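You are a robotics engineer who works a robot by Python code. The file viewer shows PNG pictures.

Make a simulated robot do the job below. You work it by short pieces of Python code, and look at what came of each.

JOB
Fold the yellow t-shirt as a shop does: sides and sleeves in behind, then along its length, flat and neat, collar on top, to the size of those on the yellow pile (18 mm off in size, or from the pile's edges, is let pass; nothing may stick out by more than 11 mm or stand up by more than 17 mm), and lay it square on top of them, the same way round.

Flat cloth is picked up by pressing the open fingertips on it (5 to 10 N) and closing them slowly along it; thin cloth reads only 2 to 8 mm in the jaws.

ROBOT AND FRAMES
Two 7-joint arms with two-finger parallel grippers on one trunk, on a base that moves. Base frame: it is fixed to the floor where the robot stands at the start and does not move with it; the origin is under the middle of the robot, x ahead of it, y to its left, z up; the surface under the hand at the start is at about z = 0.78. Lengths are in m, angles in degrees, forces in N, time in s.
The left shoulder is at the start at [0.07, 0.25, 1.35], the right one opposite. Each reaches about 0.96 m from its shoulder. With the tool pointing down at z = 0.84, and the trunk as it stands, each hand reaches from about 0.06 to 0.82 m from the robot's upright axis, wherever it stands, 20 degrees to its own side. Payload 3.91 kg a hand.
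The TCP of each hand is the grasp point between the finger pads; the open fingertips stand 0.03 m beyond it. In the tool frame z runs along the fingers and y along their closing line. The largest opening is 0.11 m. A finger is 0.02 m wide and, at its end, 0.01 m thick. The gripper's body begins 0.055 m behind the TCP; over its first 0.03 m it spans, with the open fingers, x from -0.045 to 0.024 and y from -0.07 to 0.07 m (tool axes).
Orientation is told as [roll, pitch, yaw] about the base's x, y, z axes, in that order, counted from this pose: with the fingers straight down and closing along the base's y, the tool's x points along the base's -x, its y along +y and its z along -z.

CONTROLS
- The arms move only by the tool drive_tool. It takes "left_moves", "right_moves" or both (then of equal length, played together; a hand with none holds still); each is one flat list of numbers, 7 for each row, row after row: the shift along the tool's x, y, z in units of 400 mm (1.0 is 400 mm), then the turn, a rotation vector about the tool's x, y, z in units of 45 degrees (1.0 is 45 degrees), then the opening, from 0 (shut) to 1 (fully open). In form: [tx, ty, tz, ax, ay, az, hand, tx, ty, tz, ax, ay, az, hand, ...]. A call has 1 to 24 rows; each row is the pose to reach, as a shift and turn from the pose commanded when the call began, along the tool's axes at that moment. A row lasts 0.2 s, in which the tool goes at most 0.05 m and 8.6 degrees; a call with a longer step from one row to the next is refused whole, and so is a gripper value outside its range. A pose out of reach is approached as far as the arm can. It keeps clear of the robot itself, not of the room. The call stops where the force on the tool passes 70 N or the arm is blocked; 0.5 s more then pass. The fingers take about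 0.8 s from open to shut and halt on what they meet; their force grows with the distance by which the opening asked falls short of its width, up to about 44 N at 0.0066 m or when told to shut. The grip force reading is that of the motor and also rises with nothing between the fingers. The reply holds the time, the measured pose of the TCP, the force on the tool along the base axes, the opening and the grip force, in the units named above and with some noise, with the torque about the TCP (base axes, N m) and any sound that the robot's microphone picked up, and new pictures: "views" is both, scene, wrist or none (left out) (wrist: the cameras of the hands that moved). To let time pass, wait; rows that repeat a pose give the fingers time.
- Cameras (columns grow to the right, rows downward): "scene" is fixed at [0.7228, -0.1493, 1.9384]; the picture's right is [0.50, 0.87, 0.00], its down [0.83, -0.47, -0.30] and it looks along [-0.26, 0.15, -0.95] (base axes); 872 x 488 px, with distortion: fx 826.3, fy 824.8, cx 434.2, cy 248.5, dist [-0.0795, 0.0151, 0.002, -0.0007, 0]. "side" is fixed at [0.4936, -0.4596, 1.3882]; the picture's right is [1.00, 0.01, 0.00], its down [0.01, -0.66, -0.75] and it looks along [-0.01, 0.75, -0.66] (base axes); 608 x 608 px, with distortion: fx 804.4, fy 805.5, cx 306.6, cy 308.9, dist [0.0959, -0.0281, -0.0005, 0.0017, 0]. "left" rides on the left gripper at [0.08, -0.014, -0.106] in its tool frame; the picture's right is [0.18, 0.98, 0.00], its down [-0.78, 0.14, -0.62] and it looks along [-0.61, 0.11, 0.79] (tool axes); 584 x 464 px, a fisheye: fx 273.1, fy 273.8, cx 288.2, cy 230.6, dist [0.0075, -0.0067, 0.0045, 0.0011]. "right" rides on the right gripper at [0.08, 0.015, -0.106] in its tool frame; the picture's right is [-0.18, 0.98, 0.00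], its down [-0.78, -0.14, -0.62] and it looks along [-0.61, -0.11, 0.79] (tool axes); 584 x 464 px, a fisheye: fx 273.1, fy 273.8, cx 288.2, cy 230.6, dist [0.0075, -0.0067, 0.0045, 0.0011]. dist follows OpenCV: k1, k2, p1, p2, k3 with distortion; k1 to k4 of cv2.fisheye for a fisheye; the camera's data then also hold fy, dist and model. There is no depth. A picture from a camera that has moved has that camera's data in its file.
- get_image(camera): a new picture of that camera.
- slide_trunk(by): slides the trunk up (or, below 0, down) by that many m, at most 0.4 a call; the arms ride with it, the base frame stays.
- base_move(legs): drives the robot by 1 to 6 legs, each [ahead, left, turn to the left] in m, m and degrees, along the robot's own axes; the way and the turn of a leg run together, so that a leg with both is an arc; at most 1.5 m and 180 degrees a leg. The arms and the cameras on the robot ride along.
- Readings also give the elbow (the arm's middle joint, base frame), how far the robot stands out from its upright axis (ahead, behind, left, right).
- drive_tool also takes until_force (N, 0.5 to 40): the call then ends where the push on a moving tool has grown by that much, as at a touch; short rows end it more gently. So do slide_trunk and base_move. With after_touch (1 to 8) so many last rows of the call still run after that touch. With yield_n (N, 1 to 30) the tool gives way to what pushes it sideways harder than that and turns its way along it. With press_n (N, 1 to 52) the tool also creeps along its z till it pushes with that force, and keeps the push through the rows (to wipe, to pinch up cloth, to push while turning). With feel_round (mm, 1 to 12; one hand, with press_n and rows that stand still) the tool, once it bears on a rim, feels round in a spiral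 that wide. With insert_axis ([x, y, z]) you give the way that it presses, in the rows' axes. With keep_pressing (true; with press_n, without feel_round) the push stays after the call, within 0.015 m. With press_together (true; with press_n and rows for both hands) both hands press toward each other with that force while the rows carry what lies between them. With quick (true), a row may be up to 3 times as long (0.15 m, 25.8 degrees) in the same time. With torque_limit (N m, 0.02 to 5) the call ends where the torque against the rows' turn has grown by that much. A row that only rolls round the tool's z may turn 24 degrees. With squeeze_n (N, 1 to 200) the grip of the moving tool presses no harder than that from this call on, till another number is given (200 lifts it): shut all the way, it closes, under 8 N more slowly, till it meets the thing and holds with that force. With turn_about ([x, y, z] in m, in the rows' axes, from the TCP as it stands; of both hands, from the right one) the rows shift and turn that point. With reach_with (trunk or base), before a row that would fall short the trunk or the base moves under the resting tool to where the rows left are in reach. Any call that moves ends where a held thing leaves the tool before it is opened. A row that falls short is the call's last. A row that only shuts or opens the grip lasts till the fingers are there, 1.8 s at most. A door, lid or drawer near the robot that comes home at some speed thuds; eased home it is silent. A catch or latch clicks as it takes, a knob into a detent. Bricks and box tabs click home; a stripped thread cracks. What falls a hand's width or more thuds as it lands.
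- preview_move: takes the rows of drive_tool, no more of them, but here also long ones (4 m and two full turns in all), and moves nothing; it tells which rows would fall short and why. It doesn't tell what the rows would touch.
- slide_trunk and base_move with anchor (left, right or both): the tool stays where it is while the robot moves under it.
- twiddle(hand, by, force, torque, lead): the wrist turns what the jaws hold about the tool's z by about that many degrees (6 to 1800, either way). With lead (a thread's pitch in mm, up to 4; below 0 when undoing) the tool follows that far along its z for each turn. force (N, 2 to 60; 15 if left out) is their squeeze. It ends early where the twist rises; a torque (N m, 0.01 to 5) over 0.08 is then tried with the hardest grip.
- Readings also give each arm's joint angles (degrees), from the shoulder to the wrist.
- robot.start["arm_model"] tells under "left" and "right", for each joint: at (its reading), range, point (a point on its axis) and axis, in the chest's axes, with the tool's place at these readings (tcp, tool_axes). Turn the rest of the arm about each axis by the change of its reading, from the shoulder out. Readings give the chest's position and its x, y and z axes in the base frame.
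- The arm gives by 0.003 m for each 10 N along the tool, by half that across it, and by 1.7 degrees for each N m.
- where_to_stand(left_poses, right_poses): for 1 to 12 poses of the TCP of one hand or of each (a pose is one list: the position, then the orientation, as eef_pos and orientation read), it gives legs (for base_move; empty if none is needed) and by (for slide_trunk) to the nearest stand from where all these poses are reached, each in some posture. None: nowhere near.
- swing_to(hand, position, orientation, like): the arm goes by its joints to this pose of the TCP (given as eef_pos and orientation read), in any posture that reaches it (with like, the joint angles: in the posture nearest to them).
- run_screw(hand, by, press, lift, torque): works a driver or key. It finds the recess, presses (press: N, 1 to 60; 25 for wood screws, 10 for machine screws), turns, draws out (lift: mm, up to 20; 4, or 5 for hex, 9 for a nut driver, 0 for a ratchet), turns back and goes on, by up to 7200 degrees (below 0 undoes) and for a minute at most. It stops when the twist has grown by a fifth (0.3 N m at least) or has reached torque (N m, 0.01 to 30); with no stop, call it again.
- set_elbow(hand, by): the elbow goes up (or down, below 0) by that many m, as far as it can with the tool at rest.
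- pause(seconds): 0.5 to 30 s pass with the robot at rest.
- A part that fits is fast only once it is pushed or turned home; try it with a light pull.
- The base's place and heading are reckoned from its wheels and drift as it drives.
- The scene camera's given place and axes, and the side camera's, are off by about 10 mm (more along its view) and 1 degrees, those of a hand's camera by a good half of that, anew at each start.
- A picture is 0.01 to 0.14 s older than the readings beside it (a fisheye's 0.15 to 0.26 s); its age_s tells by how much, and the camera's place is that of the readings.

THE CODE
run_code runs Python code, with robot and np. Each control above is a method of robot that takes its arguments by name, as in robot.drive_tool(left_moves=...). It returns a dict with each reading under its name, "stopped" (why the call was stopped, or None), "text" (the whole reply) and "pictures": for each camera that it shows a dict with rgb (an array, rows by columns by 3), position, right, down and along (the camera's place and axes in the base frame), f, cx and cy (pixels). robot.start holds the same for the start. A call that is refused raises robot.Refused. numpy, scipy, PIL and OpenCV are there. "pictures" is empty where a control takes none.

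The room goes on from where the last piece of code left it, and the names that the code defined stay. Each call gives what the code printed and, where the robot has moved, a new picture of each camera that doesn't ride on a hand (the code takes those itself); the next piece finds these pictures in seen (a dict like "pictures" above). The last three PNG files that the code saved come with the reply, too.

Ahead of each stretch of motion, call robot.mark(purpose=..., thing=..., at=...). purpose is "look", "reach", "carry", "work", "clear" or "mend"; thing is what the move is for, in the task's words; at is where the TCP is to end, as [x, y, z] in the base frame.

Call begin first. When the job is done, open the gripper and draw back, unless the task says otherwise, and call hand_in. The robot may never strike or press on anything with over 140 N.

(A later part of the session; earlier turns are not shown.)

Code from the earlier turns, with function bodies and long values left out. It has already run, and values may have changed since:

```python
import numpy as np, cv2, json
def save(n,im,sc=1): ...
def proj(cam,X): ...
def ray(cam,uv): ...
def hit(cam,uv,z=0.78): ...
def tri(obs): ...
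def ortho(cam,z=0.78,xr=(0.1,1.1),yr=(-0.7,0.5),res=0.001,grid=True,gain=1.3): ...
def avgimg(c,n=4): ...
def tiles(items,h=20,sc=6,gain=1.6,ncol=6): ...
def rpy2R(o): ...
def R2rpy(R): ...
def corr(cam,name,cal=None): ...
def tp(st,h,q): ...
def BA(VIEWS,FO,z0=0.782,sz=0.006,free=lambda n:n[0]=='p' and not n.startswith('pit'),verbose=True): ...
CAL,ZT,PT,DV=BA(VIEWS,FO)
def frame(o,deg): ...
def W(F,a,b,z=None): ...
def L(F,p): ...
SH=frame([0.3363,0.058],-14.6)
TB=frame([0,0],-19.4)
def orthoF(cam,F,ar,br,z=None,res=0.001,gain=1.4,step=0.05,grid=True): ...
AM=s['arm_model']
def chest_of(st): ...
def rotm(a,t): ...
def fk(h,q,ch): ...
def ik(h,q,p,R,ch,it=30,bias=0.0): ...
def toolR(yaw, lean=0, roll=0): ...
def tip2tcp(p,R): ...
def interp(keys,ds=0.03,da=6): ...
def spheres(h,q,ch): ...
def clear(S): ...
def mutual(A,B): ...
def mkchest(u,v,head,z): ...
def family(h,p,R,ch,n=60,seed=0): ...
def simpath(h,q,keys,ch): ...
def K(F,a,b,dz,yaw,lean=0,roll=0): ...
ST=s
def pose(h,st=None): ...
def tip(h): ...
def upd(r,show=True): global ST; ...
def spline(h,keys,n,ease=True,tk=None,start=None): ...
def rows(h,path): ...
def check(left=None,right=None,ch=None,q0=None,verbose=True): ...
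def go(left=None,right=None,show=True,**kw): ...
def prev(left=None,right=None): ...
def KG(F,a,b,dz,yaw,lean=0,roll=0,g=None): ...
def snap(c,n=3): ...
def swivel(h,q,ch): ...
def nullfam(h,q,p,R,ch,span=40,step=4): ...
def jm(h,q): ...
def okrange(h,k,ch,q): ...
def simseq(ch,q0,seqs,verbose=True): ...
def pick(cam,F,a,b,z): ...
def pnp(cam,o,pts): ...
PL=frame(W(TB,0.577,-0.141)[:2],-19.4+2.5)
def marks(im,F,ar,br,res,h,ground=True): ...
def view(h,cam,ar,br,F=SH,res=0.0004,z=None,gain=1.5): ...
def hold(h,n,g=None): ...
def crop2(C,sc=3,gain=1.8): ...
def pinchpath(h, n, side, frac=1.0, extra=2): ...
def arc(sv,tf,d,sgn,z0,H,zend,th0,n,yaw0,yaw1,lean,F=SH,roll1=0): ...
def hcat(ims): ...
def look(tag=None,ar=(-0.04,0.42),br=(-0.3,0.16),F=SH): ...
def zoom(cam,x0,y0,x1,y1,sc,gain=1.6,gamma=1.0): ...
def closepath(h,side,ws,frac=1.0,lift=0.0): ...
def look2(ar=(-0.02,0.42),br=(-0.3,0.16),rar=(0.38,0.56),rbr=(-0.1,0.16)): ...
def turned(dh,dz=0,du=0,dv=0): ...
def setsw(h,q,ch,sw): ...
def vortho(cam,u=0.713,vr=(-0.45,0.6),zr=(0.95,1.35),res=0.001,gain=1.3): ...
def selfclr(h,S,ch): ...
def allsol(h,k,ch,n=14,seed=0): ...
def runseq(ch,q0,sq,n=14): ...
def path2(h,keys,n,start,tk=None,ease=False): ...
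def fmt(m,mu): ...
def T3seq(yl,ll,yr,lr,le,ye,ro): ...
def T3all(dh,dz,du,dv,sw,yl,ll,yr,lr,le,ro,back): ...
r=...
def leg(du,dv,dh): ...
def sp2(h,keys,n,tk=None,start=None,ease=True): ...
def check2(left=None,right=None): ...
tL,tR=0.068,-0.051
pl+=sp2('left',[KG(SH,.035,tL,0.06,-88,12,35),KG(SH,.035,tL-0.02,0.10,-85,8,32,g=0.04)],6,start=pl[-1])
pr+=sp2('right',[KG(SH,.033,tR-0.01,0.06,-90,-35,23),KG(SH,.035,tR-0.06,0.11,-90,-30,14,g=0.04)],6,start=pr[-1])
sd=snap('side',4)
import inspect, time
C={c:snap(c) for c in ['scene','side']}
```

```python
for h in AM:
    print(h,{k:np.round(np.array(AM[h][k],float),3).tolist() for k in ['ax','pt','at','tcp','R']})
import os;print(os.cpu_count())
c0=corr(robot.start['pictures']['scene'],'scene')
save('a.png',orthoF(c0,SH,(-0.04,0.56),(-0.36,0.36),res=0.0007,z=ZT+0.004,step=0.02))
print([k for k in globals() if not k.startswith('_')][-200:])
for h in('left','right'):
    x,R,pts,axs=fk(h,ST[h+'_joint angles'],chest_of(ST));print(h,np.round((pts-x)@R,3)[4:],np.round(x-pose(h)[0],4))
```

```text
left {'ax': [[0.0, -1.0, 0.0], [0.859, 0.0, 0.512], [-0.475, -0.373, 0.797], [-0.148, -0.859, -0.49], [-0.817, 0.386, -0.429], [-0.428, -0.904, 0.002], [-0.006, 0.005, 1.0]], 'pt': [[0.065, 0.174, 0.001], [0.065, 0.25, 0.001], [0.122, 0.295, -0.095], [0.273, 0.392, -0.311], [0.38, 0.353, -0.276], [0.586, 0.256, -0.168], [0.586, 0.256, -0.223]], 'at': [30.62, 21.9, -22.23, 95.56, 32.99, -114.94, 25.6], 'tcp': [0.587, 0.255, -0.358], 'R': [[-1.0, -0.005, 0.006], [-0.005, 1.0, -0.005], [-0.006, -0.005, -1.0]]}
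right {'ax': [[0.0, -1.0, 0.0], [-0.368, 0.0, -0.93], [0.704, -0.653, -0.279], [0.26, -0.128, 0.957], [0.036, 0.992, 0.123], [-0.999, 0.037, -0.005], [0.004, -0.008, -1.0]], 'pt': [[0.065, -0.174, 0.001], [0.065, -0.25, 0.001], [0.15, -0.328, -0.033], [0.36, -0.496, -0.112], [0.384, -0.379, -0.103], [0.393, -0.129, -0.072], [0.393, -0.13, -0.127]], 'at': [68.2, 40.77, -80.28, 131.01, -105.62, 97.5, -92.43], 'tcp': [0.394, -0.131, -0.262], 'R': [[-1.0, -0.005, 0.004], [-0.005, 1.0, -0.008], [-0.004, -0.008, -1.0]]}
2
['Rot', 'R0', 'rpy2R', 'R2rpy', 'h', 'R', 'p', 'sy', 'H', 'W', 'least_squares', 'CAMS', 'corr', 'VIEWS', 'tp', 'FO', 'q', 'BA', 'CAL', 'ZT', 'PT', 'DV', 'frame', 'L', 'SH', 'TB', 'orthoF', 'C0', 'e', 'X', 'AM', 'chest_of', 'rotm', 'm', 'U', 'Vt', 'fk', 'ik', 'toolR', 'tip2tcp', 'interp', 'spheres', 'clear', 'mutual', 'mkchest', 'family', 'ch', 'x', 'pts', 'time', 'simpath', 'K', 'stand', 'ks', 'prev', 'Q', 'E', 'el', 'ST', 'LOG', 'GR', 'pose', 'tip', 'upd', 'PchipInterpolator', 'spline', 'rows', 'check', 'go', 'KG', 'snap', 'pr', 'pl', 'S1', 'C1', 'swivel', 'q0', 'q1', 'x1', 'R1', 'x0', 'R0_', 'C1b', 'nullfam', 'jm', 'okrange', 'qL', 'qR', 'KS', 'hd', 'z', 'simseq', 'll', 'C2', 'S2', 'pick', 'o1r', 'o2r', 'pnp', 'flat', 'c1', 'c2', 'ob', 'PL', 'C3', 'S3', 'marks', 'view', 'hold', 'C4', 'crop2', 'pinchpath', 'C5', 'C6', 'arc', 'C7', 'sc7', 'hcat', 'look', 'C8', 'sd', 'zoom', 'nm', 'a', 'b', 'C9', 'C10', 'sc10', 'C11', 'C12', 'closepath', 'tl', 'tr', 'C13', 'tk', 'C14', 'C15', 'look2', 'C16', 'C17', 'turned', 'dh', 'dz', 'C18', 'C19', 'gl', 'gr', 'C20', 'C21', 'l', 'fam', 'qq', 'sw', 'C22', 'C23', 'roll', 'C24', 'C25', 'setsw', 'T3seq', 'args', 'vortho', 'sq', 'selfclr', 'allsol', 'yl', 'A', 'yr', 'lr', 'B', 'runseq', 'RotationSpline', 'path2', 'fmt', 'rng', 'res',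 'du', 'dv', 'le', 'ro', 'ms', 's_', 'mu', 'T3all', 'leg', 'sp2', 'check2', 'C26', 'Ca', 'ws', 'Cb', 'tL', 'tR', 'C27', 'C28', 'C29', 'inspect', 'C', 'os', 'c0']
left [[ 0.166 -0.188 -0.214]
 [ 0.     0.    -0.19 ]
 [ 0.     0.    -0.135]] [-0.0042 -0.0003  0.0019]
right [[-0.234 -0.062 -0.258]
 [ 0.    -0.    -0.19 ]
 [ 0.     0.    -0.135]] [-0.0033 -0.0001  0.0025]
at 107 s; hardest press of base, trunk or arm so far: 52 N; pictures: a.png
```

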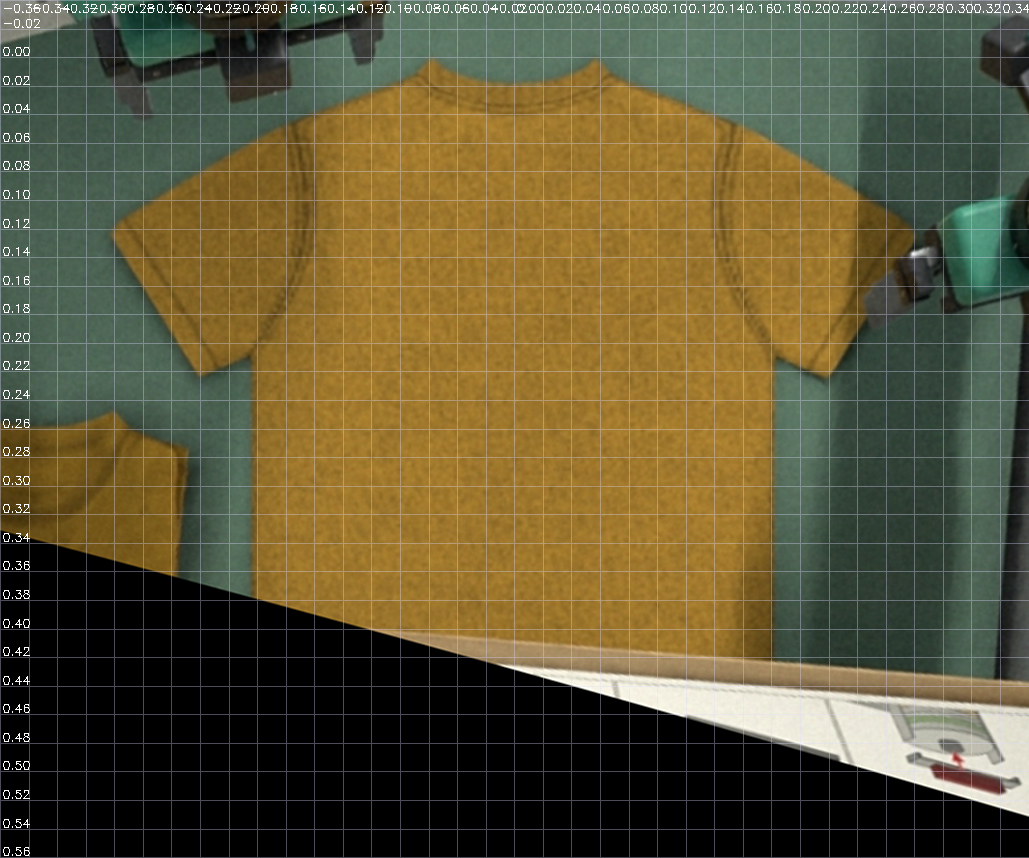

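```python
def brot(a,th):
    a=np.asarray(a,float);Kx=np.array([[0,-a[2],a[1]],[a[2],0,-a[0]],[-a[1],a[0],0]])
    return np.eye(3)+np.sin(th)[...,None,None]*Kx+(1-np.cos(th))[...,None,None]*(Kx@Kx)
def bR(ax,deg): return brot(np.eye(3)['xyz'.index(ax)],np.radians(np.asarray(deg,float)))
def bfk(h,q,cp,cR):
    m=AM[h];R=cR;p=cp;pts=[];axs=[]
    for i in range(7):
        a=np.array(m['ax'][i]);c=np.array(m['pt'][i]);w=R@c+p;pts.append(w);axs.append(R@a)
        R=R@brot(a/np.linalg.norm(a),np.radians(q[:,i]-m['at'][i]));p=w-R@c
    return R@np.array(m['tcp'])+p,R@m['R'],np.stack(pts,1),np.stack(axs,1)
def blog(R):
    v=0.5*np.stack([R[:,2,1]-R[:,1,2],R[:,0,2]-R[:,2,0],R[:,1,0]-R[:,0,1]],1);s=np.linalg.norm(v,axis=1);c=0.5*(np.trace(R,axis1=1,axis2=2)-1)
    return v*(np.arctan2(s,c)/np.maximum(s,1e-9))[:,None]
def bik(h,q,p,R,cp,cR,it):
    for i in range(it+1):
        x,Rx,pts,axs=bfk(h,q,cp,cR)
        e=np.concatenate([p-x,0.3*blog(R@Rx.transpose(0,2,1))],1)
        if i==it:break
        Jt=np.concatenate([np.cross(axs,x[:,None]-pts),0.3*axs],2)
        dq=np.degrees((Jt@np.linalg.solve(Jt.transpose(0,2,1)@Jt+1e-4*np.eye(6),e[...,None]))[...,0])
        q=q+dq*np.minimum(1,15/np.maximum(np.abs(dq).max(1),1e-9))[:,None]
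    return q,np.linalg.norm(e,axis=1),x,Rx,pts
f1=np.linspace(0,1,7)[:,None];f2=np.linspace(0.15,1,7)[:,None]
RAD=np.array([0.065]*7+[0.055]*7+[0.042,0.04,0.04,0.022,0.025])
def bsph(h,x,R,pts):
    cy=-0.014 if h=='left' else 0.015
    O=np.array([(0,0,-0.135),(-0.01,0.035,-0.08),(-0.01,-0.035,-0.08),(0.085,cy,-0.112),(0,0,-0.025)])
    return np.concatenate([pts[:,1:2]+(pts[:,3:4]-pts[:,1:2])*f1,pts[:,3:4]+(pts[:,5:6]-pts[:,3:4])*f2,x[:,None]+(R@O.T).transpose(0,2,1)],1)
def bbox(P,lo,hi): return np.linalg.norm(np.maximum(np.maximum(np.array(lo)-P,P-np.array(hi)),0),axis=-1)
def bmarg(h,q,e,S,cp,cR):
    rg=np.array(AM[h]['range']);uv=L(TB,S);z=S[...,2]
    wall=(0.545-uv[...,1]-RAD).min(1);ledge=(np.hypot(np.maximum(0.71-uv[...,0],0),np.maximum(1.105-z,0))-RAD).min(1)
    tab=(z-ZT-RAD)[:,:-1].min(1);P=(S-cp[:,None])@cR
    sf=np.minimum((np.minimum(bbox(P,(-0.15,-0.15,-0.16),(0.12,0.15,0.15)),bbox(P,(-0.2,-0.08,-1),(-0.03,0.08,0.3)))-RAD)[:,2:].min(1),(np.linalg.norm(S[:,7:12]-S[:,17:18],axis=2)-0.077).min(1))
    j=np.minimum(q-rg[:,0],rg[:,1]-q).min(1)
    return np.stack([0.06-e*10,(j-9)*0.004,(q[:,3]-22)*0.003,wall-0.04,ledge-0.02,tab-0.02,sf-0.01],1)
def cma(f,x0,sig,N=160,G=60,seed=0,tmax=1e9):
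    rng=np.random.default_rng(seed);n=len(x0);mu=N//4;w=np.log(mu+.5)-np.log(np.arange(1,mu+1));w/=w.sum();me=1/(w@w)
    m=np.zeros(n);Cm=np.eye(n);s=1.;ps=np.zeros(n);pc=np.zeros(n);cs=(me+2)/(n+me+5);ds=1+cs+2*max(0,np.sqrt((me-1)/(n+1))-1);cc=(4+me/n)/(n+4+2*me/n);c1_=2/((n+1.3)**2+me);cm=min(1-c1_,2*(me-2+1/me)/((n+2)**2+me));best=(-1e9,None);t0=time.perf_counter()
    for g in range(G):
        ev,B_=np.linalg.eigh(Cm);D=np.sqrt(np.maximum(ev,1e-12));Z=rng.standard_normal((N,n));Y=(Z*D)@B_.T;X=x0+(m+s*Y)*sig
        v=np.nan_to_num(f(X),nan=-1e3);i=np.argsort(-v)[:mu]
        if v[i[0]]>best[0]:best=(v[i[0]],X[i[0]].copy())
        y=w@Y[i];m=m+s*y;ps=(1-cs)*ps+np.sqrt(cs*(2-cs)*me)*(B_@(w@Z[i]));pc=(1-cc)*pc+np.sqrt(cc*(2-cc)*me)*y
        Cm=(1-c1_-cm)*Cm+c1_*np.outer(pc,pc)+cm*(Y[i].T*w)@Y[i];s*=np.exp(cs/ds*(np.linalg.norm(ps)/np.sqrt(n)-1))
        if time.perf_counter()-t0>tmax:break
    return best
# ---- the flip: keys 0 grip,1 hung,2..4 turning,5 touch-down,6 half laid,7 laid
NK=8;SUB=3;TT=np.arange(0,(NK-1)*SUB+1)/SUB
from scipy.interpolate import CubicSpline
BAS=CubicSpline(np.arange(NK),np.eye(NK),bc_type='natural')(TT)
BLIN=np.array([np.interp(TT,np.arange(NK),r) for r in np.eye(NK)]).T
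G0=L(TB,W(SH,0.226,0.013));DSP=0.146;psi0=SH['deg'];psi1=PL['deg']-180
P5=L(TB,W(PL,0.025,0));P6=L(TB,W(PL,0.135,0));P7=L(TB,W(PL,0.235,0))
def unpack(X):
    N=len(X);d={}
    d['st']=X[:,:4];d['st2']=X[:,4:8]
    c=np.zeros((N,NK,3));c[:,0]=[*G0,ZT+0.003];c[:,1:5,:2]=X[:,8:16].reshape(N,4,2);c[:,1:5,2]=ZT+np.array([0.25,0.275,0.285,0.295]);c[:,5]=[*P5,1.05];c[:,6]=[*P6,0.945];c[:,7]=[*P7,0.825];d['c']=c
    ps=np.zeros((N,NK));ps[:]=[psi0,psi0-15,psi0-55,psi0-100,psi0-145,psi1,psi1,psi1];d['psi']=ps
    o=16
    for h in('left','right'):
        d[h]=dict(q=X[:,o:o+7],de=X[:,o+7],la=X[:,o+8:o+16],ta=np.concatenate([np.full((N,1),7.),X[:,o+16:o+23]],1));o+=23
    return d
def handpose(h,c,psi,de,la,ta):
    sg=-1 if h=='left' else 1
    a=np.radians(psi);w=TB['o']+c[...,:1]*TB['e1']+c[...,1:2]*TB['e2']+sg*DSP/2*np.stack([-np.sin(a),np.cos(a)],-1)
    R=bR('z',psi+de)@bR('y',ta)@bR('x',la)@toolR(-sg*90)
    return np.concatenate([w,c[...,2:]],-1)-0.03*R[...,2],R
TWO=[0]
def evalX(X,detail=False):
    d=unpack(X);N=len(X);c=np.einsum('tk,nkj->ntj',BLIN,d['c']);ps=d['psi']@BLIN.T
    fr=np.clip((TT-1)/4,0,1)*TWO[0]
    st=d['st'][:,None]+fr[None,:,None]*d['st2'][:,None]
    cp=np.concatenate([TB['o']+st[...,:1]*TB['e1']+st[...,1:2]*TB['e2'],st[...,3:4]],-1);cR=bR('z',st[...,2])
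    M={};S={};Q={};pen=0
    for h in('left','right'):
        e_=d[h];P,R=handpose(h,c,ps,e_['de'][:,None],e_['la']@BLIN.T,e_['ta']@BLIN.T);q=e_['q'];M[h]=[];S[h]=[];Q[h]=[]
        for i in range(len(TT)):
            qn,e,x,Rx,pts=bik(h,q,P[:,i],R[:,i],cp[:,i],cR[:,i],8 if i==0 else 2)
            pen=pen+(2e-6 if i==0 else 1.5e-6)*((qn-q)**2).sum(1)*(1 if i==0 else 0.5);q=qn
            s=bsph(h,x,Rx,pts);S[h].append(s);M[h].append(bmarg(h,q,e,s,cp[:,i],cR[:,i]));Q[h].append(q)
        dl=e_['la']-e_['la'][:,:1]
        pen=pen+1.0e-5*e_['de']**2+0.6e-5*(dl**2).mean(1)+0.8e-5*dl[:,-1]**2+1e-5*(np.maximum(np.abs(dl)-28,0)**2).sum(1)+0.2e-5*(e_['ta']**2).mean(1)+0.4e-5*e_['ta'][:,-1]**2+1e-4*np.maximum(np.abs(e_['la'][:,0])-35,0)**2
    mu=np.stack([(np.linalg.norm(a[:,3:,None]-b[:,None,3:],axis=3)-RAD[3:,None]-RAD[None,3:]).min((1,2)) for a,b in zip(S['left'],S['right'])],1)
    A=np.concatenate([np.stack(M[h],1).reshape(N,-1) for h in M]+[mu-0.022],1)
    sc=np.minimum(A.min(1),0.025)+0.15*np.minimum(A,0).sum(1)
    leg_=np.hypot(st[...,0]-0.27,st[...,1]+0.26).min(1)
    pen=pen+np.maximum(0.30-leg_,0)*2+np.maximum(st[...,0].max(1)-0.10,0)+np.maximum(st[...,1].max(1)-0.12,0)+np.maximum(st[...,3].max(1)-1.42,0)+np.maximum(1.1-st[...,3].min(1),0)
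    pen=pen+0.03*(np.diff(d['c'][:,:6,:2],axis=1)**2).sum((1,2))+np.maximum(d['c'][:,1:5,0]-0.58,0).sum(1)+np.maximum(0.33-d['c'][:,1:3,0],0).sum(1)+TWO[0]*0.002*((d['st2']/[0.1,0.1,30,0.1])**2).sum(1)+(1-TWO[0])*1e-4*((d['st2']/[0.1,0.1,30,0.1])**2).sum(1)
    if detail:
        print('score %.4f min %.4f pen %.4f'%((sc-pen)[0],A.min(),pen[0]),'stand',np.round(d['st'][0],3),np.round(d['st2'][0]*TWO[0],3));print(' c',np.round(d['c'][0,:,:2],3).tolist());print(' mut',np.round(mu[0,::SUB],3),'min %.3f'%mu.min())
        for h in M:
            print(' ',h,'de %.0f'%d[h]['de'][0],'la',np.round(d[h]['la'][0]),'ta',np.round(d[h]['ta'][0]),'marg(err,j,el,wall,ledge,tab,self)',np.round(np.stack(M[h],1)[0].min(0),3))
            for i in(0,1,3,5,7):print('     q%d'%i,np.round(Q[h][i*SUB][0]))
    return sc-pen
x0=np.array([0.04,-0.07,8,1.33, 0,0,0,0, 0.48,0.15,0.47,0.08,0.48,0.0,0.53,-0.08]+[50,0,-80,60,36,-100,120,-20]+[25]*8+[7,10,10,15,20,25,25]+[80,0,-125,54,-41,60,-31,0]+[0]*8+[7,10,10,15,20,25,25],float)
sig=np.array([0.03,0.05,10,0.05, 0.04,0.05,10,0.04]+[0.04]*8+([12]*7+[12]+[8]*8+[8]*7)*2,float)
t0=time.perf_counter();B1=cma(evalX,x0,sig,N=120,G=200,tmax=50);print(time.perf_counter()-t0);evalX(B1[1][None],True)
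```

```text
17.984684893999656
score -0.0416 min 0.0055 pen 0.0471 stand [ 0.076 -0.017  0.359  1.117] [-0. -0. -0. -0.]
 c [[0.522, 0.198], [0.52, 0.084], [0.51, 0.017], [0.517, -0.042], [0.535, -0.114], [0.602, -0.14], [0.712, -0.135], [0.812, -0.131]]
 mut [0.028 0.041 0.059 0.048 0.105 0.1   0.119 0.062] min 0.028
  left de -35 la [38. 25. 27. 26. 35. 23. 29. 26.] ta [  7. -26.  -7.   6.  13.  42.  57.  38.] marg(err,j,el,wall,ledge,tab,self) [0.046 0.008 0.058 0.016 0.011 0.019 0.02 ]
     q0 [  88.   -3. -113.  102.   67. -103.  145.]
     q1 [102.   3. -84. 122.  69. -95. 148.]
     q3 [105.   4. -77. 122.  86. -86.  60.]
     q5 [ 88.   9. -75. 103.  83. -58. -57.]
     q7 [  72.  -12.  -77.   41.   99.  -55. -112.]
  right de 29 la [36. 36. 19. 13.  4.  6. 16. 34.] ta [ 7. 19. 18.  7. 23. 17. 33. 23.] marg(err,j,el,wall,ledge,tab,self) [0.059 0.008 0.198 0.205 0.005 0.021 0.015]
     q0 [  79.   16. -100.   88.  -71.   51.  -40.]
     q1 [ 98.  35. -89. 105. -53.  65. -18.]
     q3 [ 130.   54. -109.  125.  -73.   77.   65.]
     q5 [ 138.   78. -115.  132.  -84.   91.  132.]
     q7 [ 106.   51. -132.  106. -130.   73.  155.]
at 107 s; hardest press of base, trunk or arm so far: 52 N; pictures: none, as the robot has not moved
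```

```python
src=inspect.getsource(evalX)
src=src.replace("pen=pen+1.0e-5*e_['de']**2+0.6e-5*(dl**2).mean(1)+0.8e-5*dl[:,-1]**2+1e-5*(np.maximum(np.abs(dl)-28,0)**2).sum(1)+0.2e-5*(e_['ta']**2).mean(1)+0.4e-5*e_['ta'][:,-1]**2+1e-4*np.maximum(np.abs(e_['la'][:,0])-35,0)**2",
"pen=pen+WT[0]*e_['de']**2+WT[1]*(dl**2).mean(1)+WT[2]*dl[:,-1]**2+1e-5*(np.maximum(np.abs(dl)-40,0)**2).sum(1)+0.1e-5*(e_['ta']**2).mean(1)+WT[3]*e_['ta'][:,-1]**2+1e-4*np.maximum(np.abs(e_['la'][:,0])-33,0)**2+WT[4]*e_['la'][:,0]**2+1e-6*((np.diff(e_['la'],axis=1)**2).sum(1)+(np.diff(e_['ta'],axis=1)**2).sum(1))")
src=src.replace("st[...,0].max(1)-0.10","st[...,0].max(1)-0.065")
exec(src)
WT=[1.5e-5,0.3e-5,0.3e-5,1.0e-5,0.2e-5]
RES=[]
for seed in range(3):
    x=x0.copy() if seed else B1[1].copy()
    if seed==2: x[3]=1.15;x[47:55]=[10,5,0,-10,-20,-25,-30,-35]
    B=cma(evalX,x,sig*(1 if seed else 0.5),N=120,G=280,seed=seed,tmax=40);evalX(B[1][None],True);RES.append(B)
```

```text
score -0.0624 min 0.0002 pen 0.0625 stand [ 0.065 -0.039  1.839  1.1  ] [-0. -0. -0. -0.]
 c [[0.522, 0.198], [0.528, 0.074], [0.509, -0.045], [0.527, -0.115], [0.553, -0.135], [0.602, -0.14], [0.712, -0.135], [0.812, -0.131]]
 mut [0.022 0.032 0.042 0.057 0.074 0.084 0.078 0.037] min 0.022
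  left de -32 la [37. 22. 25. 30. 31. 28. 25. 17.] ta [  7. -11.  -6.   7.  22.  37.  51.  32.] marg(err,j,el,wall,ledge,tab,self) [0.051 0.    0.061 0.039 0.001 0.021 0.018]
     q0 [  87.   -0. -109.  101.   67. -105.  142.]
     q1 [ 101.   -1.  -80.  109.   80. -104.  136.]
     q3 [104.  -6. -74. 115.  78. -89.  62.]
     q5 [ 87.   8. -71.  97.  92. -64. -62.]
     q7 [ 76. -14. -80.  42.  89. -57. -96.]
  right de 28 la [32. 31. 29. 27. 20. 16. 26. 36.] ta [ 7. 11. 15. 17. 18. 18. 21. 21.] marg(err,j,el,wall,ledge,tab,self) [0.058 0.001 0.19  0.196 0.    0.026 0.001]
     q0 [  86.   13. -105.   85.  -66.   50.  -39.]
     q1 [109.  34. -98. 104. -54.  63. -19.]
     q3 [ 137.   74. -114.  132.  -80.   69.   61.]
     q5 [ 143.   70. -120.  134.  -88.   95.  142.]
     q7 [ 109.   47. -134.  104. -124.   75.  154.]
score -0.0658 min -0.0002 pen 0.0655 stand [ 0.065 -0.037  2.643  1.102] [-0. -0. -0.  0.]
 c [[0.522, 0.198], [0.507, 0.124], [0.501, 0.034], [0.489, -0.065], [0.528, -0.123], [0.602, -0.14], [0.712, -0.135], [0.812, -0.131]]
 mut [0.022 0.055 0.065 0.091 0.096 0.085 0.069 0.033] min 0.022
  left de -33 la [37. 35. 26. 27. 20. 14. 13. 14.] ta [ 7. -4.  0.  6. 20. 35. 46. 34.] marg(err,j,el,wall,ledge,tab,self) [ 0.056 -0.     0.069  0.061  0.001  0.021  0.009]
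     q0 [  91.   -3. -114.  100.   71. -100.  143.]
     q1 [ 111.   -1.  -89.  114.   83. -106.  137.]
     q3 [106.   1. -74. 123.  86. -88.  63.]
     q5 [ 93.   4. -75.  98.  84. -69. -52.]
     q7 [ 77. -14. -83.  45.  87. -54. -93.]
  right de 27 la [32. 21. 10.  4. -0.  6. 21. 37.] ta [ 7.  8. 16. 26. 29. 23. 24. 21.] marg(err,j,el,wall,ledge,tab,self) [ 0.057  0.002  0.195  0.195 -0.     0.027  0.011]
     q0 [  84.   15. -103.   87.  -71.   52.  -35.]
     q1 [110.  23. -96. 100. -60.  70. -10.]
     q3 [ 131.   66. -111.  123.  -56.   72.   56.]
     q5 [ 142.   80. -116.  134.  -86.   91.  137.]
     q7 [ 109.   49. -133.  104. -125.   77.  155.]
score -0.0664 min -0.0082 pen 0.0540 stand [ 0.065 -0.041  6.957  1.134] [ 0. -0. -0. -0.]
 c [[0.522, 0.198], [0.548, 0.112], [0.497, 0.003], [0.497, -0.07], [0.545, -0.11], [0.602, -0.14], [0.712, -0.135], [0.812, -0.131]]
 mut [0.014 0.044 0.077 0.104 0.143 0.14  0.151 0.147] min 0.014
  left de -26 la [33. 17. 26. 28. 27. 17. 18. 15.] ta [  7. -22. -13.   2.  19.  32.  39.  43.] marg(err,j,el,wall,ledge,tab,self) [ 0.055 -0.008  0.074  0.049  0.001  0.031  0.011]
     q0 [  77.   -4. -104.   93.   60. -108.  138.]
     q1 [ 90.   3. -77. 112.  67. -99. 134.]
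     q3 [ 97.  -4. -74. 122.  78. -90.  67.]
     q5 [ 91.  -0. -77.  96.  82. -67. -48.]
     q7 [ 71. -16. -84.  47.  79. -42. -88.]
  right de -10 la [ -9.   4.   3.  -9. -26. -29. -33. -33.] ta [ 7. 12. 18. 19. 15. 15. 36. 19.] marg(err,j,el,wall,ledge,tab,self) [ 0.053  0.     0.157  0.11  -0.002  0.048  0.012]
     q0 [  90.    0. -112.   74.  -75.   76.   12.]
     q1 [ 109.   25. -100.   97.  -64.   78.   26.]
     q3 [ 127.   70. -109.  127.  -64.   76.   95.]
     q5 [ 132.  101. -108.  135.  -81.   81.  158.]
     q7 [ 113.   78. -138.  100.  -77.   27.  129.]
at 107 s; hardest press of base, trunk or arm so far: 52 N; pictures: none, as the robot has not moved
```

```python
def unpack2(X):
    N=len(X);d={};A=X[:,:4];D=X[:,4:8];Bs=A+D;d['st']=A;d['st2']=D
    c=np.zeros((N,9,3));c[:,0]=[*G0,ZT+0.003];cc=X[:,8:16].reshape(N,4,2);c[:,1:4,:2]=cc[:,:3];c[:,5,:2]=cc[:,3]
    c[:,1:4,2]=ZT+np.array([0.245,0.275,0.285]);c[:,5,2]=ZT+0.295;c[:,6]=[*P5,1.05];c[:,7]=[*P6,0.945];c[:,8]=[*P7,0.825]
    c[:,4,:2]=Bs[:,:2]+(bR('z',D[:,2])[:,:2,:2]@(c[:,3,:2]-A[:,:2])[...,None])[...,0];c[:,4,2]=c[:,3,2]+D[:,3];d['c']=c
    ps=np.zeros((N,9));ps[:,0]=psi0;ps[:,1]=psi0-15;ps[:,3]=psi0+X[:,62];ps[:,2]=(ps[:,1]+ps[:,3])/2;ps[:,4]=ps[:,3]+D[:,2];ps[:,6:]=psi1;ps[:,5]=ps[:,4]*0.45+psi1*0.55;d['psi']=ps
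    o=16;ix=[0,1,2,3,3,4,5,6,7]
    for h in('left','right'):
        t0_=X[:,63:64] if FIRST[0]==h else np.full((N,1),7.)
        d[h]=dict(q=X[:,o:o+7],de=X[:,o+7],la=X[:,o+8:o+16][:,ix],ta=np.concatenate([t0_,X[:,o+16:o+23]],1)[:,ix]);o+=23
    return d
T2=np.concatenate([np.arange(0,10)/3,4+np.arange(0,13)/3]);BL2=np.array([np.interp(T2,np.arange(9),r) for r in np.eye(9)]).T;KI=[0,3,6,9,10,13,16,19,22]
FIRST=['right']
def evalY(X,detail=False):
    d=unpack2(X);N=len(X);c=np.einsum('tk,nkj->ntj',BL2,d['c']);ps=d['psi']@BL2.T
    st=d['st'][:,None]+(T2>3.5)[None,:,None]*d['st2'][:,None]
    cp=np.concatenate([TB['o']+st[...,:1]*TB['e1']+st[...,1:2]*TB['e2'],st[...,3:4]],-1);cR=bR('z',st[...,2])
    M={};S={};Q={};pen=0;Mx=[]
    for h in('left','right'):
        e_=d[h];P,R=handpose(h,c,ps,e_['de'][:,None],e_['la']@BL2.T,e_['ta']@BL2.T);q=e_['q'];M[h]=[];S[h]=[];Q[h]=[]
        for i in range(len(T2)):
            qn,e,x,Rx,pts=bik(h,q,P[:,i],R[:,i],cp[:,i],cR[:,i],8 if i==0 else 2)
            pen=pen+(2e-6 if i==0 else 0.5e-6)*((qn-q)**2).sum(1);q=qn
            s=bsph(h,x,Rx,pts);S[h].append(s);m_=bmarg(h,q,e,s,cp[:,i],cR[:,i]);m_[:,1]=np.minimum(m_[:,1],(q[:,1]+12)*0.004);M[h].append(m_);Q[h].append(q)
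        if FIRST[0]==h:
            Pg,Rg=handpose(h,c[:,0],ps[:,0],e_['de'],e_['la'][:,0],np.full(N,7.));qg,e,x,Rx,pts=bik(h,Q[h][0],Pg,Rg,cp[:,0],cR[:,0],6);Mx=[bmarg(h,qg,e,bsph(h,x,Rx,pts),cp[:,0],cR[:,0])]
        dl=e_['la']-e_['la'][:,:1]
        pen=pen+WT[0]*e_['de']**2+WT[1]*(dl**2).mean(1)+WT[2]*dl[:,-1]**2+1e-5*(np.maximum(np.abs(dl)-40,0)**2).sum(1)+0.1e-5*(e_['ta']**2).mean(1)+WT[3]*e_['ta'][:,-1]**2+1e-4*np.maximum(np.abs(e_['la'][:,0])-33,0)**2+WT[4]*e_['la'][:,0]**2+1e-6*((np.diff(e_['la'],axis=1)**2).sum(1)+(np.diff(e_['ta'],axis=1)**2).sum(1))
    mu=np.stack([(np.linalg.norm(a[:,3:,None]-b[:,None,3:],axis=3)-RAD[3:,None]-RAD[None,3:]).min((1,2)) for a,b in zip(S['left'],S['right'])],1)
    A=np.concatenate([np.stack(M[h],1).reshape(N,-1) for h in M]+[mu-0.022]+Mx,1)
    sc=np.minimum(A.min(1),0.02)+0.15*np.minimum(A,0).sum(1)
    leg_=np.hypot(st[...,0]-0.27,st[...,1]+0.26).min(1)
    pen=pen+np.maximum(0.295-leg_,0)*2+np.maximum(st[...,0].max(1)-0.065,0)+np.maximum(st[...,1].max(1)-0.15,0)+np.maximum(st[...,3].max(1)-1.42,0)+np.maximum(1.1-st[...,3].min(1),0)
    pen=pen+0.03*(np.diff(d['c'][:,:7,:2],axis=1)**2).sum((1,2))+np.maximum(d['c'][:,1:6,0]-0.58,0).sum(1)+np.maximum(0.33-d['c'][:,1:3,0],0).sum(1)+0.0004*((d['st2']/[0.1,0.1,30,0.1])**2).sum(1)+1e-3*(d['st2'][:,3]/0.01)**2*WT[5]
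    if detail:
        print('score %.4f min %.4f pen %.4f'%((sc-pen)[0],A.min(),pen[0]),'stand',np.round(d['st'][0],3),np.round(d['st2'][0],3),'psi',np.round(d['psi'][0]-psi0));print(' c',np.round(d['c'][0,:,:2],3).tolist());print(' mut',np.round(mu[0,KI],3),'min %.3f'%mu.min())
        for h in M:
            print(' ',h,'de %.0f'%d[h]['de'][0],'la',np.round(d[h]['la'][0]),'ta',np.round(d[h]['ta'][0]),'marg(err,j,el,wall,ledge,tab,self)',np.round(np.stack(M[h],1)[0].min(0),3))
            for i in(0,1,3,6,8):print('     q%d'%i,np.round(Q[h][KI[i]][0]))
    return sc-pen
WT=[1.5e-5,0.3e-5,0.3e-5,1.0e-5,0.3e-5,1]
sig2=np.concatenate([sig,[15,12]]);sig2[7]=0.003
RES2=[]
for first,base,t0_ in(('right',RES[0][1],25),('left',RES[2][1],-25),(None,RES[0][1],0)):
    FIRST[0]=first;x=np.concatenate([base,[-85,t0_]]);x[4:8]=[0,0,-30,0];x[2]=15;x[3]=1.2
    B=cma(evalY,x,sig2*0.7,N=120,G=300,seed=1,tmax=40);print(first);evalY(B[1][None],True);RES2.append((first,B))
```

```text
right
score -0.0278 min 0.0032 pen 0.0309 stand [ 0.054 -0.057 12.486  1.149] [ -0.056   0.101 -36.836  -0.001] psi [   0.  -15.  -53.  -90. -127. -157. -182. -182. -182.]
 c [[0.522, 0.198], [0.523, 0.156], [0.545, 0.041], [0.547, 0.016], [0.437, -0.193], [0.533, -0.201], [0.602, -0.14], [0.712, -0.135], [0.812, -0.131]]
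 mut [0.025 0.034 0.05  0.046 0.046 0.046 0.057 0.074 0.041] min 0.025
  left de -13 la [33. 16. 24. 26. 26. 26. 28. 43. 35.] ta [ 7. -8. -4.  5.  5. 18. 29. 49. 14.] marg(err,j,el,wall,ledge,tab,self) [0.01  0.003 0.038 0.003 0.004 0.032 0.023]
     q0 [  78.  -11. -107.   80.   67. -105.  142.]
     q1 [  94.   -0.  -81.  103.   79. -104.  137.]
     q3 [ 99.  -1. -80. 114.  77. -93.  74.]
     q6 [ 92.  26. -82. 105.  75. -63. -21.]
     q8 [ 76.   5. -84.  35. 110. -58. -82.]
  right de 12 la [10. 13. 21. 26. 26. 30. 27. 33. 36.] ta [20. 15. 13. 15. 15. 23. 27. 30. 19.] marg(err,j,el,wall,ledge,tab,self) [0.058 0.004 0.088 0.136 0.004 0.032 0.032]
     q0 [  89.   12. -115.   77.  -60.   61.  -20.]
     q1 [ 113.   25. -110.   95.  -55.   66.    2.]
     q3 [ 144.   53. -134.  130.  -92.   56.   92.]
     q6 [ 133.   28. -132.  112.  -99.   70.  156.]
     q8 [  95.    3. -136.   51.  -99.   63.  136.]
left
score -0.0073 min 0.0200 pen 0.0273 stand [ 0.02  -0.098 19.277  1.108] [  0.012   0.125 -31.879  -0.001] psi [   0.  -15.  -53.  -91. -123. -156. -182. -182. -182.]
 c [[0.522, 0.198], [0.498, 0.166], [0.472, 0.09], [0.462, 0.034], [0.476, -0.094], [0.54, -0.132], [0.602, -0.14], [0.712, -0.135], [0.812, -0.131]]
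 mut [0.044 0.044 0.093 0.106 0.106 0.139 0.157 0.159 0.155] min 0.044
  left de 1 la [10. 12. 17. 23. 23. 33. 32. 30. 25.] ta [-29. -28. -16.  -2.  -2.  17.  38.  56.  24.] marg(err,j,el,wall,ledge,tab,self) [0.045 0.021 0.093 0.034 0.02  0.022 0.02 ]
     q0 [ 72.   3. -93.  98.  41. -86. 158.]
     q1 [  90.    3.  -75.  109.   65. -100.  146.]
     q3 [  98.    1.  -70.  118.   83. -100.   82.]
     q6 [ 93.  14. -80. 108.  61. -67.  -4.]
     q8 [ 81.  -2. -91.  53.  80. -50. -41.]
  right de -5 la [-16.  -9.  -7. -10. -10. -21. -39. -45. -42.] ta [ 7.  8.  6. 12. 12. 23. 36. 48. 14.] marg(err,j,el,wall,ledge,tab,self) [0.055 0.037 0.125 0.09  0.02  0.046 0.056]
     q0 [  88.    6. -107.   64.  -75.   90.    4.]
     q1 [107.  19. -97.  79. -64.  97.  24.]
     q3 [ 120.   56. -102.  114.  -60.   83.   96.]
     q6 [ 117.   83. -105.  123.  -75.   47.  124.]
     q8 [  88.   49. -107.   66.  -40.   50.   88.]
None
score -0.0307 min 0.0009 pen 0.0316 stand [ 0.032 -0.085 15.983  1.169] [ -0.019   0.166 -39.031  -0.002] psi [   0.  -15.  -59. -103. -142. -164. -182. -182. -182.]
 c [[0.522, 0.198], [0.574, 0.113], [0.549, -0.011], [0.535, -0.018], [0.447, -0.184], [0.515, -0.174], [0.602, -0.14], [0.712, -0.135], [0.812, -0.131]]
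 mut [0.023 0.039 0.05  0.06  0.06  0.058 0.06  0.061 0.052] min 0.023
  left de -14 la [31. 21. 23. 30. 30. 32. 33. 36. 34.] ta [  7. -18. -13.  -1.  -1.  13.  30.  48.  16.] marg(err,j,el,wall,ledge,tab,self) [0.006 0.001 0.036 0.002 0.001 0.037 0.019]
     q0 [  70.  -12.  -99.   73.   55. -105.  130.]
     q1 [  85.   -9.  -79.   94.   58. -102.  130.]
     q3 [ 90.   2. -77. 116.  71. -84.  56.]
     q6 [ 86.  22. -79. 103.  72. -60. -22.]
     q8 [ 74.  -0. -82.  34. 103. -55. -80.]
  right de 12 la [ 7. 14. 19. 20. 20. 27. 31. 33. 33.] ta [ 7.  7.  8. 10. 10. 20. 26. 30. 20.] marg(err,j,el,wall,ledge,tab,self) [0.058 0.001 0.116 0.138 0.001 0.046 0.027]
     q0 [  92.   11. -121.   78.  -71.   55.  -11.]
     q1 [ 115.   33. -115.   96.  -62.   63.   -2.]
     q3 [ 144.   56. -136.  129.  -88.   67.   98.]
     q6 [ 133.   33. -135.  116. -104.   73.  158.]
     q8 [  96.   11. -136.   61. -104.   58.  140.]
at 107 s; hardest press of base, trunk or arm so far: 52 N; pictures: none, as the robot has not moved
```

```python
FIRST[0]='left';XB=RES2[1][1][1].copy()
def fixed(f,idx,val):
    def g(X,detail=False):
        X=X.copy();X[:,idx]=val;return f(X,detail)
    return g
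OUT={}
for nm,idx,val in(('single',[4,5,6,7],[0,0,0,0]),('z fixed',[3,7],[1.233,0])):
    x=XB.copy()
    if nm=='single':x[:3]=[0.05,-0.05,5]
    g=fixed(evalY,idx,val);B=cma(g,x,sig2*0.5,N=120,G=300,seed=2,tmax=40);print(nm);g(B[1][None],True);x=B[1].copy();x[idx]=val;OUT[nm]=x
```

```text
single
score -0.0218 min 0.0070 pen 0.0288 stand [ 0.037 -0.076 -0.209  1.146] [0. 0. 0. 0.] psi [   0.  -15.  -54.  -93.  -93. -142. -182. -182. -182.]
 c [[0.522, 0.198], [0.533, 0.145], [0.499, 0.083], [0.476, 0.002], [0.476, 0.002], [0.523, -0.089], [0.602, -0.14], [0.712, -0.135], [0.812, -0.131]]
 mut [0.031 0.03  0.086 0.099 0.099 0.135 0.15  0.161 0.154] min 0.030
  left de -5 la [ 8.  9. 16. 22. 22. 27. 24. 29. 26.] ta [-33. -36. -20.  -6.  -6.  10.  31.  43.  27.] marg(err,j,el,wall,ledge,tab,self) [0.05  0.007 0.059 0.007 0.007 0.017 0.007]
     q0 [ 58.  26. -86. 116.  27. -89. 161.]
     q1 [  77.   20.  -70.  125.   51. -103.  152.]
     q3 [  89.   12.  -68.  130.   81. -103.   92.]
     q6 [ 86.  10. -75. 103.  71. -72. -25.]
     q8 [ 73. -10. -80.  42.  82. -52. -71.]
  right de -6 la [ -3.  -2.  -5.  -6.  -6. -21. -36. -45. -38.] ta [ 7.  6.  5.  7.  7. 19. 26. 40. 16.] marg(err,j,el,wall,ledge,tab,self) [0.058 0.007 0.107 0.12  0.007 0.048 0.026]
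     q0 [  80.  -10. -100.   58.  -87.   81.   -1.]
     q1 [ 98.   1. -88.  72. -76.  95.  17.]
     q3 [105.  37. -89. 107. -70.  88.  96.]
     q6 [102.  88. -90. 133. -90.  56. 152.]
     q8 [  82.   62. -102.   84.  -64.   36.  113.]
z fixed
score -0.0078 min 0.0200 pen 0.0278 stand [ 0.023 -0.068 13.14   1.233] [  0.018   0.097 -31.259   0.   ] psi [   0.  -15.  -57.  -98. -130. -159. -182. -182. -182.]
 c [[0.522, 0.198], [0.518, 0.172], [0.466, 0.099], [0.451, 0.047], [0.467, -0.094], [0.545, -0.132], [0.602, -0.14], [0.712, -0.135], [0.812, -0.131]]
 mut [0.044 0.054 0.085 0.103 0.103 0.131 0.155 0.16  0.158] min 0.044
  left de 4 la [14.  5. 10. 16. 16. 23. 28. 36. 31.] ta [-26. -25. -17.  -4.  -4.  10.  26.  47.  25.] marg(err,j,el,wall,ledge,tab,self) [0.03  0.021 0.102 0.021 0.02  0.026 0.021]
     q0 [ 54.   3. -91.  89.  25. -89. 158.]
     q1 [  69.    6.  -73.  110.   50. -101.  144.]
     q3 [  80.    8.  -76.  125.   73. -100.   81.]
     q6 [ 83.  18. -84. 110.  57. -70.   4.]
     q8 [ 73.   6. -99.  56.  78. -33. -36.]
  right de -6 la [-18. -10.  -9. -16. -16. -27. -43. -43. -42.] ta [ 7.  7.  8. 13. 13. 23. 32. 50. 16.] marg(err,j,el,wall,ledge,tab,self) [0.049 0.032 0.085 0.088 0.02  0.046 0.037]
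     q0 [  78.   -4. -114.   50.  -78.   83.   -3.]
     q1 [  99.   13. -103.   78.  -69.   88.   20.]
     q3 [ 110.   54. -109.  118.  -67.   67.   98.]
     q6 [ 102.   76. -111.  120.  -75.   30.  115.]
     q8 [ 70.  37. -92.  53. -47.  48.  80.]
at 107 s; hardest press of base, trunk or arm so far: 52 N; pictures: none, as the robot has not moved
```

```python
XZ=OUT['z fixed'].copy();dZ=unpack2(XZ[None])
def HP(h,s,t_mid,dz,psi,de,la,ta,F=SH):
    c=np.array([*L(TB,W(F,s,t_mid)),ZT+dz]);p,R=handpose(h,c,np.array(psi),de,la,ta);return p,R
chA=mkchest(*XZ[:4]);ch0=chest_of(ST)
print(np.round(ch0[0],3),np.round(L(TB,ch0[0]),3),ST['robot x, y, heading'])
qc={h:np.array(ST[h+'_joint angles']) for h in('left','right')}
for f in(0,0.5,1):
    b0=L(TB,ch0[0]);chf=mkchest(*(np.array([*b0,-4.3,1.233])*(1-f)+XZ[:4]*f))
    for h in qc:
        x,R,_,_=fk(h,qc[h],chf);print(f,h,np.round(L(TB,x),3),np.round(x[2],3),np.round(clear(spheres(h,qc[h],chf)),3))
# wanted postures
want={}
for h,dz,ta in(('left',0.05,7),('right',0.13,12)):
    p,R=HP(h,0.226,0.013,0.003,psi0,dZ[h]['de'][0],dZ[h]['la'][0,0],dZ[h]['ta'][0,0]);q,e=ik(h,dZ[h]['q'][0],p,R,chA)
    p,R=HP(h,0.226,0.013,dz,psi0,dZ[h]['de'][0],dZ[h]['la'][0,0],ta);q,e=ik(h,q,p,R,chA);want[h]=(p,R,q);print(h,np.round(q),'sw',np.round(swivel(h,q,chA)),'now sw',np.round(swivel(h,qc[h],chA)),'elbow',np.round(L(TB,fk(h,q,chA)[2][3]),3),np.round(fk(h,q,chA)[2][3][2],3))
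print('mutual',mutual(spheres('left',want['left'][2],chA),spheres('right',want['right'][2],chA)))
for h in want:
    x,R,_,_=fk(h,qc[h],chA);ks=[want[h][:2]]
    if h=='left': ks=[K(SH,0.12,0.06,0.10,5,10,5)]+ks
    Q,E=simpath(h,qc[h],path2(h,ks,24,(x,R)),chA);print(h,'arrive',np.round(Q[-1]),'sw',np.round(swivel(h,Q[-1],chA)),E.max(),min(jm(h,q) for q in Q),np.round(np.min([clear(spheres(h,q,chA)) for q in Q],0),3),min(selfclr(h,spheres(h,q,chA),chA) for q in Q))
```

```text
[-0.188 -0.022  1.233] [-0.17  -0.083] [-0.1878, -0.0215, -4.3]
0 left [0.31  0.217] 0.905 [0.059 0.387 0.139]
0 right [0.336 0.043] 0.914 [0.464 0.33  0.148]
0.5 left [0.356 0.294] 0.905 [0.043 0.343 0.139]
0.5 right [0.408 0.126] 0.914 [0.385 0.256 0.139]
1 left [0.391 0.363] 0.905 [0.039 0.308 0.139]
1 right [0.468 0.204] 0.914 [0.31  0.158 0.139]
left [  61.   -7.  -81.   69.   55. -106.  139.] sw 63.0 now sw 46.0 elbow [0.271 0.308] 1.043
right [  88.    1. -108.   59.  -71.   92.   -2.] sw 105.0 now sw 55.0 elbow [ 0.543 -0.017] 1.212
mutual 0.024875628136376914
left arrive [  51.  -10.  -66.   69.   37. -114.  130.] sw 44.0 0.0001974150887556696 0.03406364337304524 [0.051 0.105 0.114] -0.03404464302570568
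right arrive [  67.    0.  -68.   59. -109.  114.   -2.] sw 60.0 3.154440543909473e-06 0.8683704827305689 [0.128 0.094 0.141] 0.05155964442593208
at 107 s; hardest press of base, trunk or arm so far: 52 N; pictures: none, as the robot has not moved
```

```python
want={}
for h,dz,ta,s_ in(('left',0.085,5,0.226),('right',0.17,14,0.235)):
    p,R=HP(h,0.226,0.013,0.003,psi0,dZ[h]['de'][0],dZ[h]['la'][0,0],dZ[h]['ta'][0,0]);q,e=ik(h,dZ[h]['q'][0],p,R,chA)
    if h=='left':
        p,R=HP(h,0.226,0.013,0.003,psi0,dZ[h]['de'][0],dZ[h]['la'][0,0],7);qg,e=ik(h,q,p,R,chA);print('left grip q',np.round(qg));q=qg
    p,R=HP(h,s_,0.013,dz,psi0,dZ[h]['de'][0],dZ[h]['la'][0,0],ta if h=='right' else -5);q,e=ik(h,q,p,R,chA);want[h]=(p,R,q);print(h,np.round(q),e,'self',selfclr(h,spheres(h,q,chA),chA),np.round(clear(spheres(h,q,chA)),3))
print('mutual wait',mutual(spheres('left',want['left'][2],chA),spheres('right',want['right'][2],chA)),'at grip',mutual(spheres('left',qg,chA),spheres('right',want['right'][2],chA)))
def jsim(h,qa,qb,other,ch):
    Q=[qa+(qb-qa)*f for f in np.linspace(0,1,21)];S=[spheres(h,q,ch) for q in Q];X=np.array([fk(h,q,ch)[0] for q in Q])
    d=X[-1]-X[0];d/=np.linalg.norm(d);off=np.linalg.norm((X-X[0])-((X-X[0])@d)[:,None]*d,axis=1).max()
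    print(h,'clear',np.round(np.min([clear(s) for s in S],0),3),'self %.3f'%min(selfclr(h,s,ch) for s in S),'mut %.3f'%min(mutual(s,other) for s in S),'off %.3f'%off,'z',np.round([X[0,2],X[:,2].min(),X[-1,2]],3),'end TB',np.round(L(TB,X[-1]),3))
jsim('right',qc['right'],want['right'][2],spheres('left',qc['left'],ch0),ch0)
jsim('left',qc['left'],want['left'][2],spheres('right',want['right'][2],ch0),ch0)
jsim('left',qc['left'],want['left'][2],spheres('right',qc['right'],ch0),ch0)
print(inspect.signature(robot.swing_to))
```

```text
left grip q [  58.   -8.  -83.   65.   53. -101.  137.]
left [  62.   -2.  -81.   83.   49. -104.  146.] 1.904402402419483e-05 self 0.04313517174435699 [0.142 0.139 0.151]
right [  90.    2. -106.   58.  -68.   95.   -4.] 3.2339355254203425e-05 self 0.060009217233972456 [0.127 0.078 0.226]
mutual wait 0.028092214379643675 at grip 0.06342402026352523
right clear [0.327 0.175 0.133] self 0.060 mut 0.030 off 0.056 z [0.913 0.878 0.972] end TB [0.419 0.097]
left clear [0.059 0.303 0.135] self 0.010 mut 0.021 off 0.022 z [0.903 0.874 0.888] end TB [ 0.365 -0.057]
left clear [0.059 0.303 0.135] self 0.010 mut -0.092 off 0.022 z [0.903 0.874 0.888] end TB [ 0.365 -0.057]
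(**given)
at 107 s; hardest press of base, trunk or arm so far: 52 N; pictures: none, as the robot has not moved
```

```python
def swing(h,q):
    x,R,_,_=fk(h,q,chest_of(ST))
    return upd(robot.swing_to(hand=h,position=[float(v) for v in x],orientation=[float(v) for v in R2rpy(R)],like=[float(v) for v in q]))
x,R,_,_=fk('right',want['right'][2],ch0);assert np.abs(rpy2R(R2rpy(R))-R).max()<1e-6
robot.mark(purpose='reach',thing='folded end of the yellow t-shirt',at=[float(v) for v in W(SH,0.226,0.086,ZT+0.035)])
r=swing('right',want['right'][2]);print(r['text'][:600])
print(np.round(ST['right_joint angles']),np.round(ST['left_joint angles']),ST['chest position'])
```

```text
Traceback (most recent call last):
  File "code77", line 4, in <module>
    x,R,_,_=fk('right',want['right'][2],ch0);assert np.abs(rpy2R(R2rpy(R))-R).max()<1e-6
                                                    ^^^^^^^^^^^^^^^^^^^^^^^^^^^^^^^^^^^^
AssertionError
at 107 s; hardest press of base, trunk or arm so far: 52 N; pictures: none, as the robot has not moved
```

```python
print(np.abs(rpy2R(R2rpy(R))-R).max(),np.abs(R@R.T-np.eye(3)).max(),R2rpy(R))
print(R2rpy(pose('right')[1]),ST['right_orientation'],R2rpy(pose('left')[1]),ST['left_orientation'])
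```

```text
4.4808963846704186e-05 7.944000000014342e-05 [ -14.86811939  -17.74482378 -123.71464444]
[ 16.2  28.8 -96.3] [16.2, 28.8, -96.3] [  32.1   -6.6 -103.8] [32.1, -6.6, -103.8]
at 107 s; hardest press of base, trunk or arm so far: 52 N; pictures: none, as the robot has not moved
```

```python
robot.mark(purpose='reach',thing='folded end of the yellow t-shirt',at=[float(v) for v in W(SH,0.226,0.086,ZT+0.035)])
r=swing('right',want['right'][2]);print(r['text'][:500])
print(np.round(ST['right_joint angles']),np.round(ST['left_joint angles']),ST['chest position'])
qc={h:np.array(ST[h+'_joint angles']) for h in('left','right')}
jsim('left',qc['left'],want['left'][2],spheres('right',qc['right'],chest_of(ST)),chest_of(ST))
```

```text
t 109.9 stopped None chest [-0.1868, -0.0211, 1.2334]
  left tip SH [0.0351 0.0485] dz 0.1004 [32.1, -6.6, -103.8] F [0.1, 0.1, -0.3] w 0.0398 0.1 q [24.0, 33.7, -37.7, 120.5, 28.3, -84.7, -48.8] clr [0.06  0.388 0.138]
  right tip SH [ 0.1056 -0.0848] dz 0.1680 [-14.9, -17.8, -123.6] F [0.3, 0.7, 0.1] w 0.0396 0.0 q [90.3, 2.1, -105.5, 59.7, -68.3, 95.3, -2.6] clr [0.328 0.179 0.226]
  mutual 0.084
   ['hardest press of base, trunk or arm so far: 52 N', 'stops so far: 1']
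clock: 109.9
left_eef_pos: [0.3677, 0.1027, 0.9015]
left_orientation: [32.1, -6.6, -103.8]
left_force: [0.1, 0.1, -0.3]
left_ft_torque: [-0.03, -0.01, -0.03]
left_grip_width: 0.0398
left_gripper_force: 0.1
left_joint angles: [24.0, 33.7, -37.7, 120.5, 28.3, -84.7, -48.8]
left_elbow: [0.0649, 0.4221, 0.93]
right_eef_pos: [0.4284, -0.0476, 0.9714]
right_orientation: [-14.9, -17.8, -123.6]
right_force: [0.3, 0.7, 0.1]
right_ft_torque: [-0.1, 0.03, 0.03]
right_grip_width: 0.0396
right_gripper_force:
[  90.    2. -106.   60.  -68.   95.   -3.] [ 24.  34. -38. 120.  28. -85. -49.] [-0.1868, -0.0211, 1.2334]
left clear [0.06  0.303 0.135] self 0.010 mut 0.017 off 0.022 z [0.904 0.875 0.888] end TB [ 0.365 -0.056]
at 110 s; hardest press of base, trunk or arm so far: 52 N; pictures: scene, side
```

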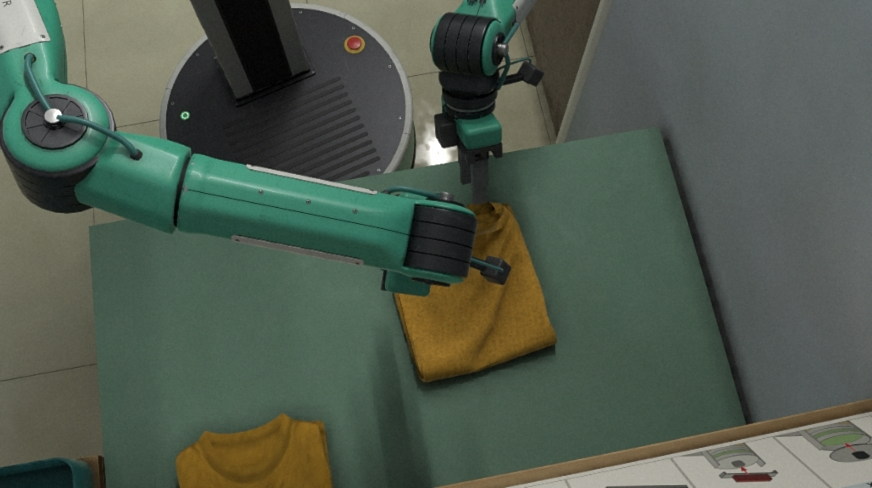

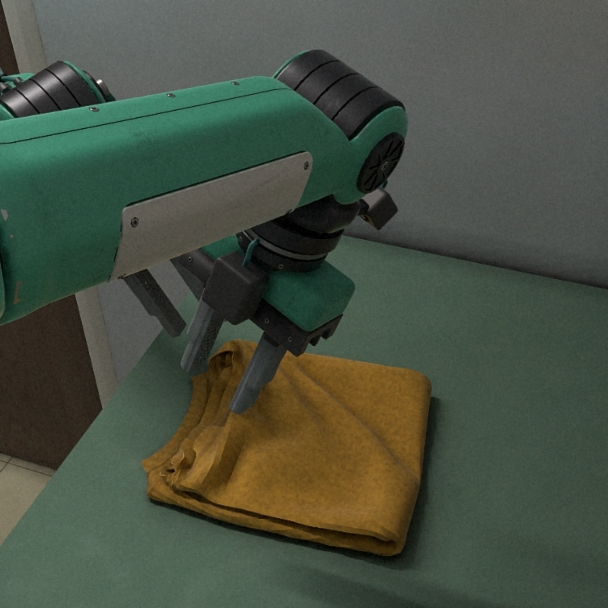

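```python
Cp=snap('right')
robot.mark(purpose='reach',thing='folded end of the yellow t-shirt',at=[float(v) for v in W(SH,0.226,-0.06,ZT+0.035)])
r=swing('left',want['left'][2])
time.sleep(0.4)
Cq={c:snap(c) for c in('left','right')}
save('a.png',np.clip(np.hstack([Cp['rgb'],Cq['left']['rgb']])*1.5,0,255).astype(np.uint8),1.5)
save('b.png',orthoF(Cp,PL,(-0.04,0.3),(-0.16,0.16),z=0.81,res=0.0005,step=0.02))
```

```text
t 114.4 stopped None chest [-0.1859, -0.0226, 1.2337]
  left tip SH [ 0.0531 -0.221 ] dz 0.0832 [-5.0, -13.5, 63.3] F [0.2, 0.0, 0.0] w 0.0398 0.1 q [64.1, -1.8, -83.9, 83.6, 52.0, -102.6, 148.7] clr [0.242 0.305 0.151]
  right tip SH [ 0.1054 -0.0856] dz 0.1675 [-15.0, -17.8, -123.6] F [0.3, 0.6, 0.4] w 0.0396 0.0 q [90.3, 2.2, -105.4, 59.9, -68.3, 95.3, -2.5] clr [0.329 0.178 0.226]
  mutual 0.029
   ['hardest press of base, trunk or arm so far: 52 N', 'stops so far: 1']
at 114 s; hardest press of base, trunk or arm so far: 52 N; pictures: scene, side, a.png, b.png
```

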